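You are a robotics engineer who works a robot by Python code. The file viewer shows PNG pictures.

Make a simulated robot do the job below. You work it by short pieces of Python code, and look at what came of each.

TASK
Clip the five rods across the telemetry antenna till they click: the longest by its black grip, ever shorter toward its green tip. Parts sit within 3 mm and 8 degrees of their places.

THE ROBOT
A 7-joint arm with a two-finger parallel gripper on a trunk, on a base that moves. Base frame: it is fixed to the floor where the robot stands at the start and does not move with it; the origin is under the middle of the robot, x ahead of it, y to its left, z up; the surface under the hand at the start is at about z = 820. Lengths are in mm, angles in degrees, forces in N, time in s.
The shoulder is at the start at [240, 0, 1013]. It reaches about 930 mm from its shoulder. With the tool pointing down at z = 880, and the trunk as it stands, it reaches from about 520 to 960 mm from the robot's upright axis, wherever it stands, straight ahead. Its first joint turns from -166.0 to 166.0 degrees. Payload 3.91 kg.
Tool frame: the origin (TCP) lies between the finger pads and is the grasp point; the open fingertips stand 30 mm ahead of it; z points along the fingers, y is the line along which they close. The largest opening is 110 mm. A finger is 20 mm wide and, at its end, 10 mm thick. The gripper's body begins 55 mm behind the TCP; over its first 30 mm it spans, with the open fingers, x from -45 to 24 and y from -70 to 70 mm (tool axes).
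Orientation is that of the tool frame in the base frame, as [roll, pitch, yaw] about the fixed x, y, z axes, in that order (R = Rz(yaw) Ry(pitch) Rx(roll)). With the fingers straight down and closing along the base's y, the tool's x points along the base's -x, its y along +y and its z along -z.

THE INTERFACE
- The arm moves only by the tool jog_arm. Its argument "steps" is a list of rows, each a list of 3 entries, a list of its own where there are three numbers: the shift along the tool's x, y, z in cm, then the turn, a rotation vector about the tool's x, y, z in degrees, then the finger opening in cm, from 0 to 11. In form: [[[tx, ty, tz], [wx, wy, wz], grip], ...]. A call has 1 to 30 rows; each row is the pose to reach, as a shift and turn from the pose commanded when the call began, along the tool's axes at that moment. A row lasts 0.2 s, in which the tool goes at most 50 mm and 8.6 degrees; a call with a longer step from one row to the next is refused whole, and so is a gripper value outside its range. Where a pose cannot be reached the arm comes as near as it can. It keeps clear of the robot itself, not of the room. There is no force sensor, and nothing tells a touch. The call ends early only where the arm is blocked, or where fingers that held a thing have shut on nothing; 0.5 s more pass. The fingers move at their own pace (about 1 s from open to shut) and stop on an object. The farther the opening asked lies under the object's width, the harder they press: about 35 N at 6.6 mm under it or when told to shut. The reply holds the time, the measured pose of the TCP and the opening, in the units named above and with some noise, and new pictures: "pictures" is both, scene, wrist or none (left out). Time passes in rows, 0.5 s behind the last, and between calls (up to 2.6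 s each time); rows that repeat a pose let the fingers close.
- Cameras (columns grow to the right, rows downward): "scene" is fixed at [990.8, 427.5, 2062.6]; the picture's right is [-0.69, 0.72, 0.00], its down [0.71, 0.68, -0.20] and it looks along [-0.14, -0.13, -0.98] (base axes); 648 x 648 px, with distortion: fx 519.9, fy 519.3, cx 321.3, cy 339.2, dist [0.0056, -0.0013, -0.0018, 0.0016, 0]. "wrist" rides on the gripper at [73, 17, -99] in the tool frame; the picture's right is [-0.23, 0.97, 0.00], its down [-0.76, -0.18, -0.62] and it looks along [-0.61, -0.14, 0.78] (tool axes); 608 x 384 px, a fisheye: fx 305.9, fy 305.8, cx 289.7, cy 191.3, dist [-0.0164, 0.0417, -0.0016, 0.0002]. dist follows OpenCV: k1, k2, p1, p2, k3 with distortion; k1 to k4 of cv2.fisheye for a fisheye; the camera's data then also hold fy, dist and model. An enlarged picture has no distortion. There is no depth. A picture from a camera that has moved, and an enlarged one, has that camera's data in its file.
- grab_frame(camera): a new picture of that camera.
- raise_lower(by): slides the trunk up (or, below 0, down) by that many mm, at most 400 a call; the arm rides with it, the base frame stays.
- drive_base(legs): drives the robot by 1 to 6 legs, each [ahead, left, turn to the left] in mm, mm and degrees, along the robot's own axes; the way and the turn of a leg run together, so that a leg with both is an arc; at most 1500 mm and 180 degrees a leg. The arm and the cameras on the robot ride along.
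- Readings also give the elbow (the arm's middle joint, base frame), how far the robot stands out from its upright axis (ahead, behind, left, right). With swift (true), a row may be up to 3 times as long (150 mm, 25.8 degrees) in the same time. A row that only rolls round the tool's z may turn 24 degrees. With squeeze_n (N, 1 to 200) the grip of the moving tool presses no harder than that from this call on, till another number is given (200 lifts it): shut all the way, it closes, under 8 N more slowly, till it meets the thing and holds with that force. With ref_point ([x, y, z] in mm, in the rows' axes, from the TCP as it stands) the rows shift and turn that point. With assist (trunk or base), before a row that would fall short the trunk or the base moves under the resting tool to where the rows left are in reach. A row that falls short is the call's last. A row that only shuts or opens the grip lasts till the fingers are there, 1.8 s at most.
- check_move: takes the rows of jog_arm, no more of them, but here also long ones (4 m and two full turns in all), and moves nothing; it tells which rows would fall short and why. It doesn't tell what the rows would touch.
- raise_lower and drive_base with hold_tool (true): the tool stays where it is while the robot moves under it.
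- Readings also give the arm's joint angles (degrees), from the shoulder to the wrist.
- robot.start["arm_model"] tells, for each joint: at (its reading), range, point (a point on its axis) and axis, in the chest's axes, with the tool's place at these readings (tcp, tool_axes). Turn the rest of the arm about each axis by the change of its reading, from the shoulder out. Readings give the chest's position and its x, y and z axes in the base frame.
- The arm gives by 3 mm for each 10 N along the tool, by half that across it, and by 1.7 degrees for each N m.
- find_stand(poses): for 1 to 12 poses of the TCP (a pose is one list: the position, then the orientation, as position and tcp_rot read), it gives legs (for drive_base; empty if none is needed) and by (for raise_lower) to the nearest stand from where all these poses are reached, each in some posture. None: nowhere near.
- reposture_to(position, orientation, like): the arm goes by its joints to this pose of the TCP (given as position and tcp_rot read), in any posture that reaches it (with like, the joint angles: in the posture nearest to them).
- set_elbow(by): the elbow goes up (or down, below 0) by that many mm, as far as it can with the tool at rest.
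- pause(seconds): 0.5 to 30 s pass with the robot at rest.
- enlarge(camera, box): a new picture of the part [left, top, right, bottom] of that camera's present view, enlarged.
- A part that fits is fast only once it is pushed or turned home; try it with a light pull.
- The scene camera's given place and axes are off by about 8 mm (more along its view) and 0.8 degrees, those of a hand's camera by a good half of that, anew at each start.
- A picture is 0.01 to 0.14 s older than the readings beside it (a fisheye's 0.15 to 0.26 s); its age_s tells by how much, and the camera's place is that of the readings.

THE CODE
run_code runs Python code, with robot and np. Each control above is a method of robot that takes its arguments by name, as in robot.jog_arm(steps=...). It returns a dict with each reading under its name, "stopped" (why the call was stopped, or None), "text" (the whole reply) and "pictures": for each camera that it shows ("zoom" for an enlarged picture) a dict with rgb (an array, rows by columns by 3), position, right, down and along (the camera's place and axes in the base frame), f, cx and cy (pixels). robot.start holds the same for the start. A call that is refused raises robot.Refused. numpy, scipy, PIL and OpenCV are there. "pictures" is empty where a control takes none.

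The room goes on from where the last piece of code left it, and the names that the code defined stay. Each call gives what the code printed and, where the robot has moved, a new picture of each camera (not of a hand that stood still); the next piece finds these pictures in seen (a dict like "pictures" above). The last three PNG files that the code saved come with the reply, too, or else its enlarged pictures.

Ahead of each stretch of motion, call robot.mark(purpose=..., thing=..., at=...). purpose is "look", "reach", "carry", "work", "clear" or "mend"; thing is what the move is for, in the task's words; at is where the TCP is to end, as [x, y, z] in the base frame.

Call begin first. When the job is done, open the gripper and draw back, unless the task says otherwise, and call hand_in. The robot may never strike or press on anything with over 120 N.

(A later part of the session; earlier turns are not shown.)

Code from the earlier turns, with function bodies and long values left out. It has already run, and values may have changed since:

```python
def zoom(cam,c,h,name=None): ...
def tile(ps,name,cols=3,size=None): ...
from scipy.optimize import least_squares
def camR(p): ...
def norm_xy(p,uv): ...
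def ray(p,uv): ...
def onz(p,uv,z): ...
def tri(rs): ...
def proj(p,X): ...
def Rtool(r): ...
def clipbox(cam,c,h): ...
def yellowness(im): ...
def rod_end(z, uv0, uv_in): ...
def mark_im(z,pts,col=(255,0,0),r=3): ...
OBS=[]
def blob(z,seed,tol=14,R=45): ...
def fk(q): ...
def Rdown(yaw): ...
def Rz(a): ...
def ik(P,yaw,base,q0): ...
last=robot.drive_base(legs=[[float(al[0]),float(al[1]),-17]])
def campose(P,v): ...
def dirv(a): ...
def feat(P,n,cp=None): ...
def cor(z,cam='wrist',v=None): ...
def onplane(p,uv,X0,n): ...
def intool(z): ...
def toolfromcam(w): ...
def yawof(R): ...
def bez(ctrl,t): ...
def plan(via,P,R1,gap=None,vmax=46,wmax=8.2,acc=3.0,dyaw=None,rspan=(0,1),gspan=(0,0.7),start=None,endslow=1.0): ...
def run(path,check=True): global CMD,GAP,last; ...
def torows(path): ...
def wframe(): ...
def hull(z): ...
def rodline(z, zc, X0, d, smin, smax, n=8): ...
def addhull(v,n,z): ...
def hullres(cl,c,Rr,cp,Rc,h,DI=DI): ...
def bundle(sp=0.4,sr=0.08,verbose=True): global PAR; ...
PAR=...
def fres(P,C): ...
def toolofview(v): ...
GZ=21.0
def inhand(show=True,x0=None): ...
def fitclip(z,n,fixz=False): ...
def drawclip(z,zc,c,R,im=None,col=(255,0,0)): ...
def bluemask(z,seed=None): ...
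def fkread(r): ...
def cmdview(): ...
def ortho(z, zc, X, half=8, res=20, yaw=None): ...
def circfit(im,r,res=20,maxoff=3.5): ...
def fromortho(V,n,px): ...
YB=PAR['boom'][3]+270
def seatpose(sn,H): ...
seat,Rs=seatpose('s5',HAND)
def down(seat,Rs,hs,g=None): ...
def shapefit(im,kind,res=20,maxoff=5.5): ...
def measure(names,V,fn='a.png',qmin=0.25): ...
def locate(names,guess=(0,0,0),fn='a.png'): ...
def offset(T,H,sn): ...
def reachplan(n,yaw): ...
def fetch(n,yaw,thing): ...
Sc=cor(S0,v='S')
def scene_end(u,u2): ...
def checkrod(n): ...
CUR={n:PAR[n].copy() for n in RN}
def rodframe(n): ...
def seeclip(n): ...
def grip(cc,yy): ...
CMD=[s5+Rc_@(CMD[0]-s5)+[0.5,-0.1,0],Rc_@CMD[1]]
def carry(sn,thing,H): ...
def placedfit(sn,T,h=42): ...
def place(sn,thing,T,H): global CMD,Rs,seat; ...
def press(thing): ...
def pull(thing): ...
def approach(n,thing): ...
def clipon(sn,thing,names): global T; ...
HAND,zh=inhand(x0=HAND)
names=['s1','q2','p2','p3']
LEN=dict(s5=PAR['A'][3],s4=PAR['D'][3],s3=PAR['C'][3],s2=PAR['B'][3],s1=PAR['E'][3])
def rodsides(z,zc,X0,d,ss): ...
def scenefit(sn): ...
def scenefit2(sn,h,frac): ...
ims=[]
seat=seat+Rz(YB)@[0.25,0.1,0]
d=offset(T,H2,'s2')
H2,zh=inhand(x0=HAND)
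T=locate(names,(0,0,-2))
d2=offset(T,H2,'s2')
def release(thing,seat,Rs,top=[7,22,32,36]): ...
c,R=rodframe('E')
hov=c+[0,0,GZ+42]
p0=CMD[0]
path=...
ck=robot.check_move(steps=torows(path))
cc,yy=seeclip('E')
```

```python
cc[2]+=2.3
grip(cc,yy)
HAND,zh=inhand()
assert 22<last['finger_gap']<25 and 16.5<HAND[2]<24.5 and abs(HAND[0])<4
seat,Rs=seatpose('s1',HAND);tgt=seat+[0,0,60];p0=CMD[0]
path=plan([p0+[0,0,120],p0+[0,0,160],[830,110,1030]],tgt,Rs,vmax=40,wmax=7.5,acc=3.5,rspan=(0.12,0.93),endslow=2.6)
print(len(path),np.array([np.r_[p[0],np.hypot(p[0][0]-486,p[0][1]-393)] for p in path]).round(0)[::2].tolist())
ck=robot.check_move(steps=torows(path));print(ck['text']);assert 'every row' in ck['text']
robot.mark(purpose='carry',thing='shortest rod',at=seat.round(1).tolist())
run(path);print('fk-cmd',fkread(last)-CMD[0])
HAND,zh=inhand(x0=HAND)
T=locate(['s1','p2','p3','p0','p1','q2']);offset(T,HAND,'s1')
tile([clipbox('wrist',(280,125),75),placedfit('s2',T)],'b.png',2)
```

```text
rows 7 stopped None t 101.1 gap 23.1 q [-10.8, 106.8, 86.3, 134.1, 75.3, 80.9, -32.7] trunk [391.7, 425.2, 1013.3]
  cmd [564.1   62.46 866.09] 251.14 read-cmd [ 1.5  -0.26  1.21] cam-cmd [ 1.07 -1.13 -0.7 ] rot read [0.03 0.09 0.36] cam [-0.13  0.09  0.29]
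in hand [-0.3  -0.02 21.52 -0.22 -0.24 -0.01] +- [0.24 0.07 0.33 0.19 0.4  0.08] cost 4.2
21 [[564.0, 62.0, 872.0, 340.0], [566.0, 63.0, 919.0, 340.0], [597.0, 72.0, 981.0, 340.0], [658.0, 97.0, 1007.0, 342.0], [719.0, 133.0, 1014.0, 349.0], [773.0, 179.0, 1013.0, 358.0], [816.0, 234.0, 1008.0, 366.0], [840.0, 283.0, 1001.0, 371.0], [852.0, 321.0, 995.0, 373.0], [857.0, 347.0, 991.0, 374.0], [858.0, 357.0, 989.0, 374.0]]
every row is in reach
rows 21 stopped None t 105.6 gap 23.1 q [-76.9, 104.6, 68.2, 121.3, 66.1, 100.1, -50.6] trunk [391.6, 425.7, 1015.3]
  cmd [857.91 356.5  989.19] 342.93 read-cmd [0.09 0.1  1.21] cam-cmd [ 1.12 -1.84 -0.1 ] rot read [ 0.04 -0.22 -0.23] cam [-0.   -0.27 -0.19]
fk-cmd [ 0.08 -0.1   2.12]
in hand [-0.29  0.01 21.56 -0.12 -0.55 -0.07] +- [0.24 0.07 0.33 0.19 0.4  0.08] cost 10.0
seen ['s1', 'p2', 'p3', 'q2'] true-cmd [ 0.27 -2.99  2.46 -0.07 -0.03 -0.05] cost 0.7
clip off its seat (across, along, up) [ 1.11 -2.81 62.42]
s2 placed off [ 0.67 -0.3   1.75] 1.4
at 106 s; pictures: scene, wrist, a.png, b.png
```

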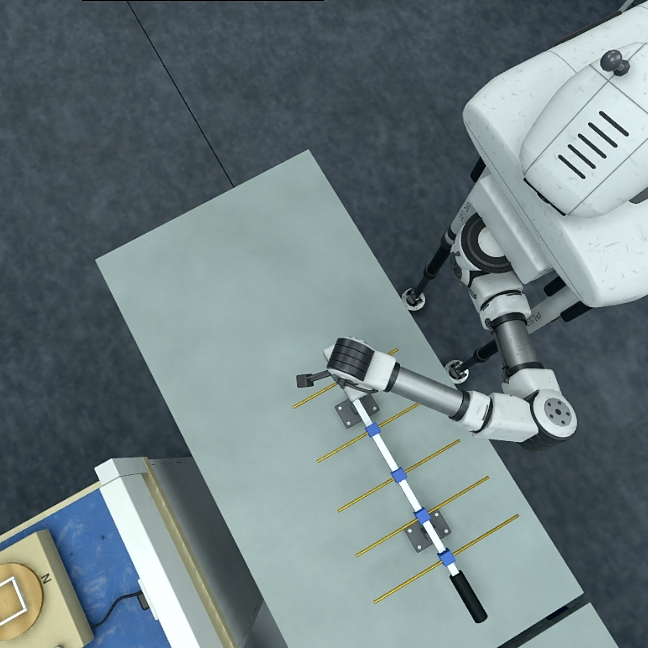

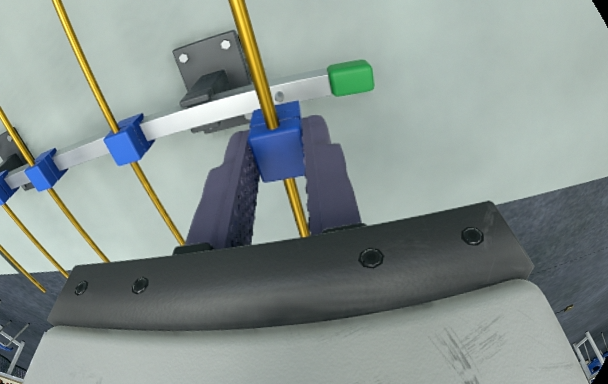

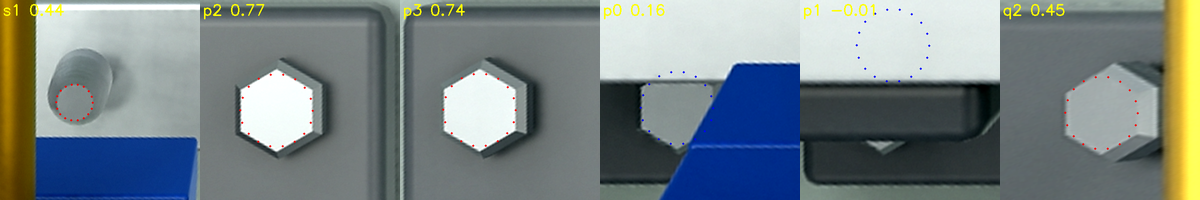

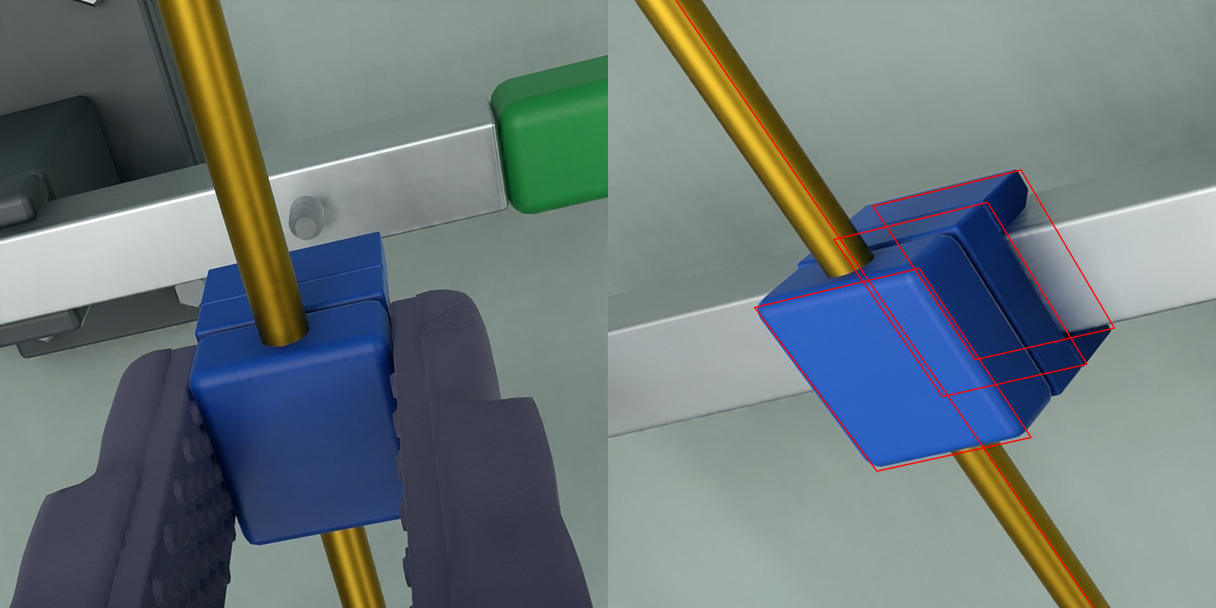

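```python
last=robot.pause(seconds=0.5);print(last['position']-CMD[0])
HAND,zh=inhand(x0=HAND)
T=locate(['s1','p2','p3','q2','q3']);offset(T,HAND,'s1')
tile([placedfit('s2',T,32),placedfit('s3',T,28)],'b.png',2)
```

```text
[-0.01 -0.    1.21]
in hand [-0.28  0.01 21.55 -0.12 -0.56 -0.07] +- [0.24 0.07 0.33 0.19 0.4  0.08] cost 10.3
seen ['s1', 'p2', 'p3', 'q2'] true-cmd [ 0.81 -1.31  2.07 -0.04 -0.02 -0.09] cost 0.6
clip off its seat (across, along, up) [ 1.12 -1.03 62.04]
s2 placed off [ 0.75 -0.38  1.99] 1.8
s3 placed off [ 0.48 -0.11  1.01] 1.8
at 106 s; pictures: scene, wrist, a.png, b.png
```

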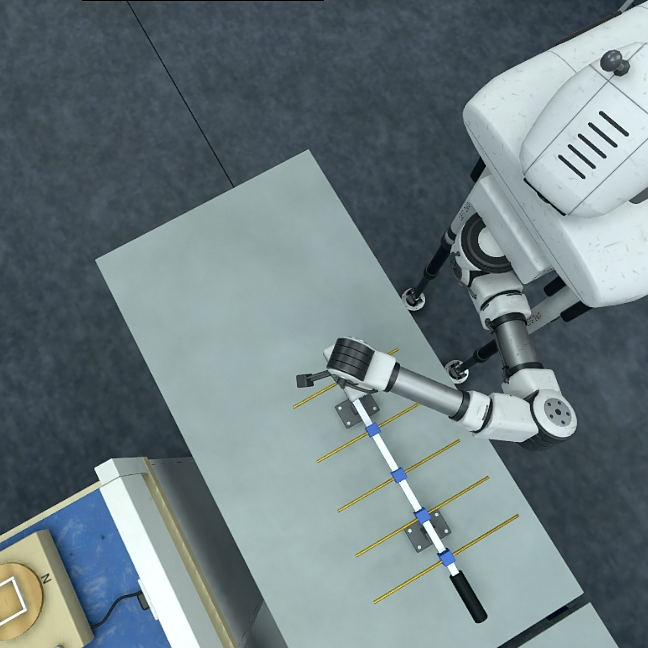

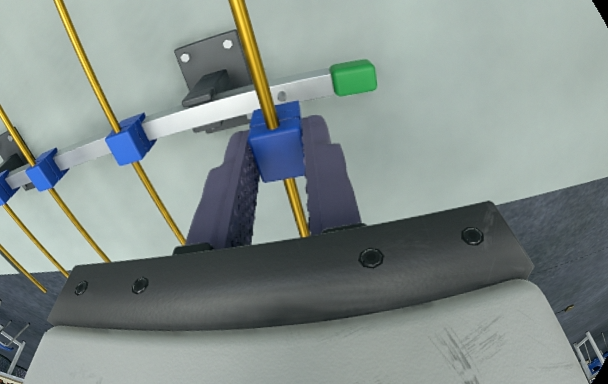

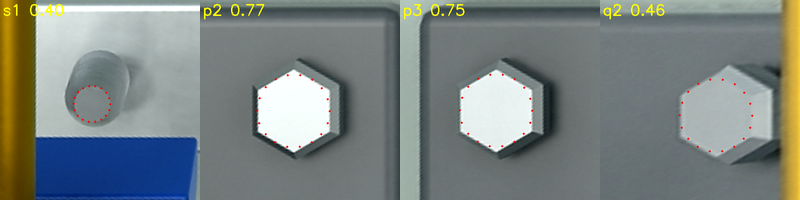

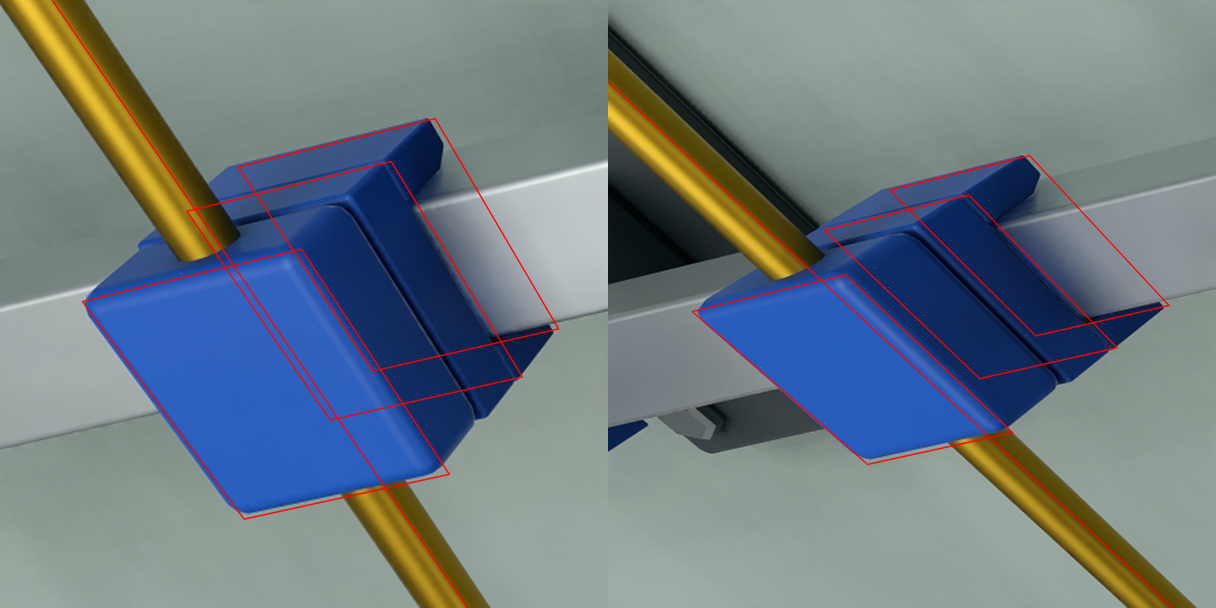

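```python
names=['p2','p3','q2']
CMD=[T[0],CMD[1]];seat,Rs=seatpose('s1',HAND);seat=seat+Rz(YB)@[0.4,0.2,0]
run(down(seat,Rs,[56,44,30,19,13,9,6,4,3.5]))
H2,zh=inhand(x0=HAND);T=locate(names,(0,0,1));d=offset(T,H2,'s1');d0=d
assert d[2]<6.5 and np.hypot(d[0],d[1])<1.8
robot.mark(purpose='work',thing='shortest rod: press its clip home',at=seat.round(1).tolist())
run(down(seat,Rs,[0.5,-3.5,-7,-9,-9.5]))
H2,zh=inhand(x0=HAND);T=locate(names,(0,0,10));d=offset(T,H2,'s1')
assert d[2]<1.9
hp=d[2]+1.9-np.clip(d0[2]-4.1,-0.7,0.7);print('pull to',hp)
robot.mark(purpose='work',thing='shortest rod: light pull to check the clip',at=(seat+[0,0,hp]).round(1).tolist())
run(down(seat,Rs,[-4,0.8,hp,hp,hp]))
H2,zh=inhand(x0=HAND);T=locate(names,(0,0,-2));d2=offset(T,H2,'s1');print('rise under the pull',d2[2]-d[2])
tile([placedfit('s2',T,40),placedfit('s3',T,28)],'b.png',2)
```

```text
rows 9 stopped None t 108.2 gap 23.1 q [-77.5, 100.3, 74.3, 125.5, 72.8, 96.4, -51.8] trunk [391.7, 425.2, 1012.0]
  cmd [858.41 356.56 932.73] 342.87 read-cmd [ 0.79  0.34 -0.73] cam-cmd [ 0.38 -0.83 -1.09] rot read [-0.12 -0.38 -0.17] cam [-0.2  -0.48 -0.14]
in hand [-0.26  0.02 21.5  -0.05 -0.47 -0.06] +- [0.24 0.07 0.33 0.19 0.4  0.08] cost 9.1
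seen ['p2', 'p3'] true-cmd [ 0.24 -0.74  0.23  0.   -0.    0.03] cost 0.1
clip off its seat (across, along, up) [ 0.89 -0.43  3.79]
rows 5 stopped None t 109.4 gap 23.2 q [-77.6, 99.9, 74.6, 125.6, 73.4, 95.9, -51.6] trunk [391.6, 425.8, 1013.8]
  cmd [858.41 356.56 919.73] 342.87 read-cmd [-0.01 -0.16 11.07] cam-cmd [ 0.3   0.12 10.55] rot read [-0.33 -0.73 -0.27] cam [-0.35 -0.71 -0.15]
in hand [-0.39 -0.   21.56 -0.04 -0.68  0.01] +- [0.24 0.07 0.33 0.19 0.4  0.08] cost 10.5
seen ['p2', 'p3'] true-cmd [ 1.15 -0.95 11.37  0.   -0.    0.01] cost 0.1
clip off its seat (across, along, up) [ 1.65 -0.34  1.87]
pull to 4.07849312074211
rows 5 stopped None t 110.5 gap 23.1 q [-77.8, 100.0, 74.4, 125.8, 73.1, 95.9, -51.6] trunk [390.6, 425.5, 1012.4]
  cmd [858.41 356.56 933.31] 342.87 read-cmd [ 0.09 -0.16 -2.51] cam-cmd [ 0.31  0.17 -3.  ] rot read [-0.43 -0.7  -0.27] cam [-0.39 -0.66 -0.16]
in hand [-0.4   0.   21.53  0.04 -0.77  0.03] +- [0.24 0.07 0.33 0.19 0.4  0.08] cost 10.8
seen ['p2', 'p3'] true-cmd [ 1.09 -1.09 -2.73 -0.   -0.   -0.  ] cost 0.1
clip off its seat (across, along, up) [ 1.59 -0.48  1.37]
rise under the pull -0.49900356407692925
s2 placed off [1.21 0.   1.1 ] 8.3
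s3 placed off [1.17 0.01 1.4 ] 38.9
at 111 s; pictures: scene, wrist, a.png, b.png
```

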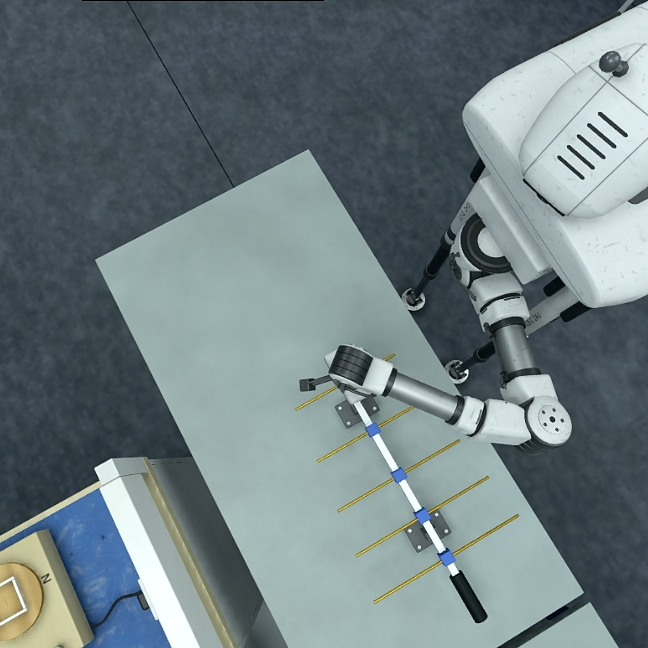

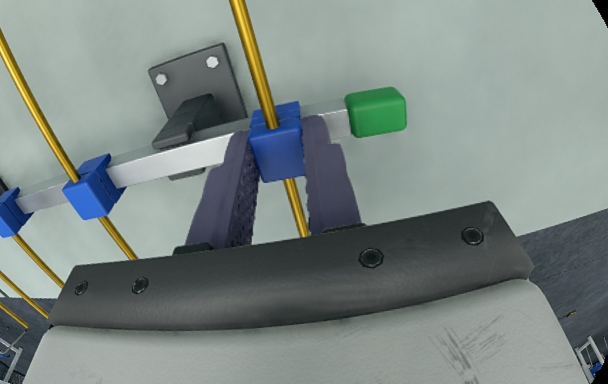

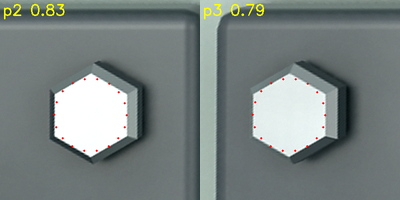

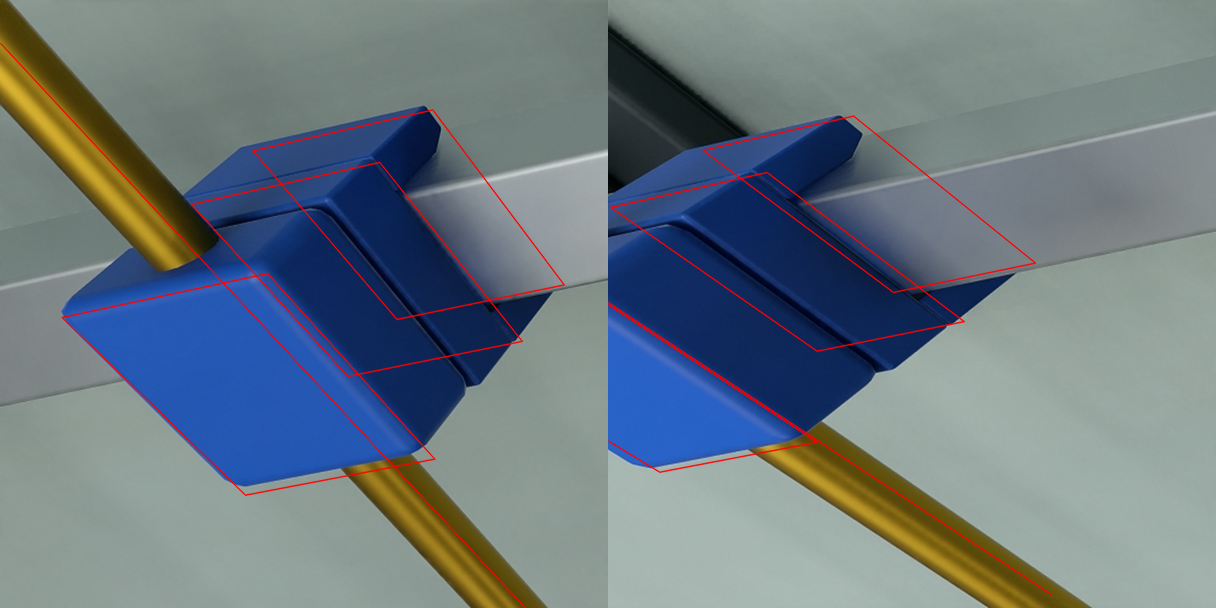

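```python
end=np.array([815,235,1050.])
pre=down(seat,Rs,[0.6])+down(seat,Rs,[0.6,1.4],g=44.)
path=pre+plan([seat+[0,0,70],seat+[0,0,115]],end,Rs,gap=70.,vmax=36,acc=4,gspan=(0.3,0.9),start=pre[-1],endslow=1.3)
ck=robot.check_move(steps=torows(path));print(ck['text']);assert 'every row' in ck['text']
robot.mark(purpose='clear',thing='shortest rod',at=end.tolist())
run(path)
ims=[]
for sn in('s5','s4','s3','s2','s1'):
    c=feat(PAR,sn)+[0,0,7.5];R=Rz(YB);o=[]
    for h in(14,17,20,25):
        z=clipbox('scene',proj(Sc,c)[0],h);zc=cor(z,v='S');hh=norm_xy(z,hull(z))
        s=least_squares(lambda x:hullres(PAR['clip'],c+R@np.r_[x[:2],0],Rz(x[2])@R,zc['position'],camR(zc),hh)/0.15,np.zeros(3));o.append(s.x)
        if h==14: ims.append(z)
    xy=[q for v,n,q in OBS if v=='S' and n==sn][0];cp,Rc=campose(PAR,'S');dd=Rc@np.r_[xy,1];X=cp+dd*(PAR['boom'][2]-cp[2])/dd[2]
    print(sn,'clip',np.mean(o,0),'stud as first seen',(R.T@(X-feat(PAR,sn)))[:2])
    try: scenefit(sn)
    except Exception as e: print(e)
tile(ims,'a.png',5,320);tile([zoom('scene',(405,490),140)],'b.png',1)
```

```text
every row is in reach
rows 14 stopped None t 114.1 gap 68.7 q [-60.5, 115.3, 64.7, 117.0, 55.9, 98.6, -66.1] trunk [393.0, 425.6, 1013.7]
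  cmd [ 815.  235. 1050.] 342.87 read-cmd [ 0.   0.3 -0.1] cam-cmd [-0.84  0.42 -0.76] rot read [-0.03 -0.1  -0.17] cam [-0.14 -0.06 -0.14]
s5 clip [ 0.08 -0.19  0.07] stud as first seen [ 0.06 -0.09]
s5 n 54 yaw -0.015 along -0.30 across -0.01 len 350.7 rms 0.004
s4 clip [0.09 0.04 0.07] stud as first seen [0.04 0.02]
s4 n 54 yaw 0.071 along -0.10 across -0.04 len 326.6 rms 0.008
s3 clip [-0.    0.    0.05] stud as first seen [ 0.03 -0.03]
s3 n 54 yaw -0.072 along -0.14 across -0.08 len 302.6 rms 0.006
s2 clip [ 0.    0.12 -0.36] stud as first seen [0.02 0.13]
s2 n 53 yaw -0.173 along 0.08 across 4.34 len 269.6 rms 0.056
s1 clip [-0.01 -0.08 -0.45] stud as first seen [ 0.01 -0.09]
s1 n 48 yaw -0.227 along -0.11 across 9.78 len 234.6 rms 0.067
at 114 s; pictures: scene, wrist, a.png, b.png
```

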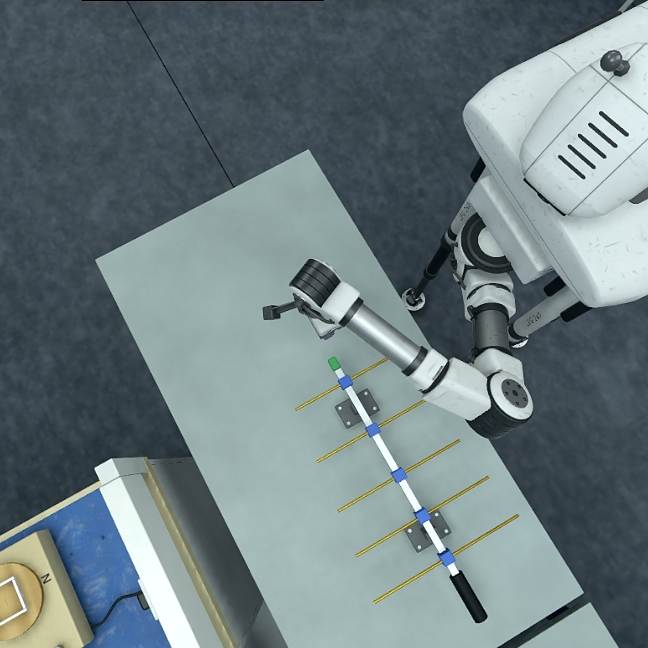

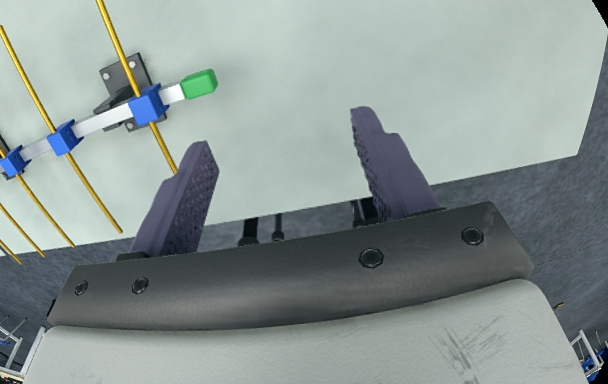

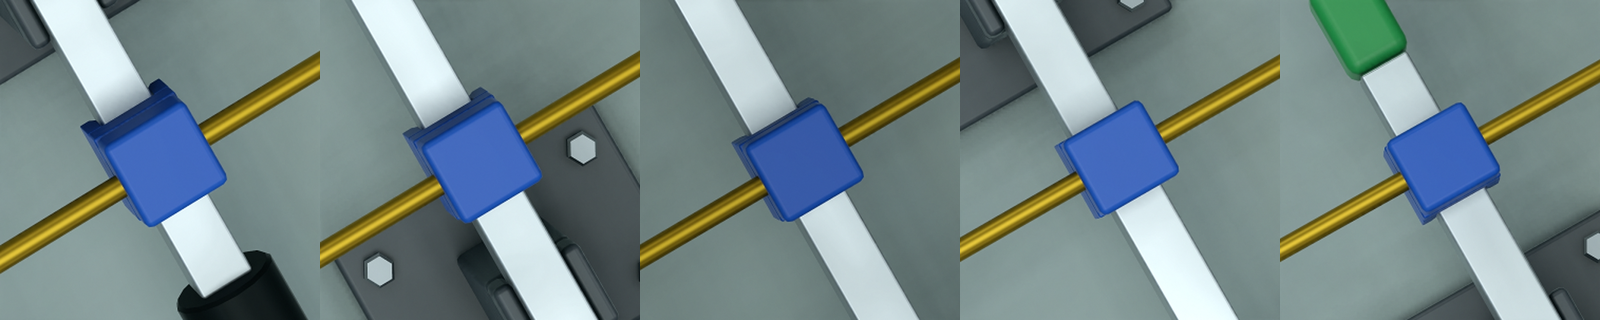

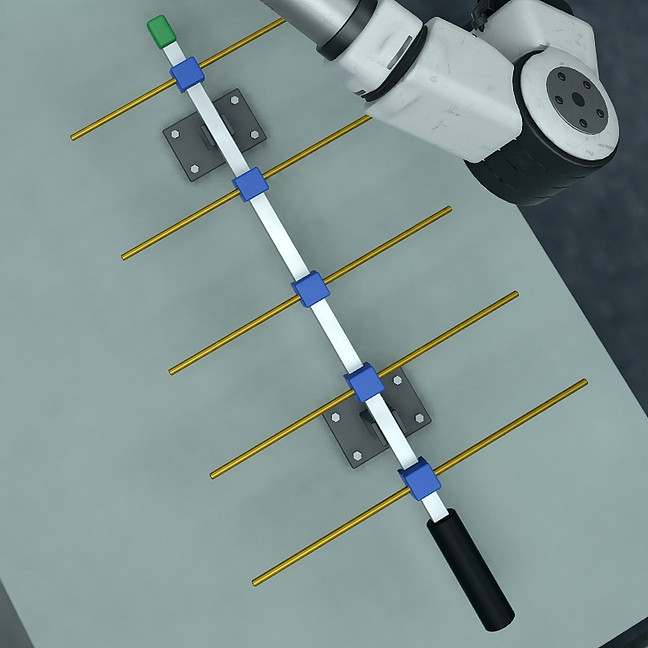

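Request:
hand_in()

```text
Handed in.
```

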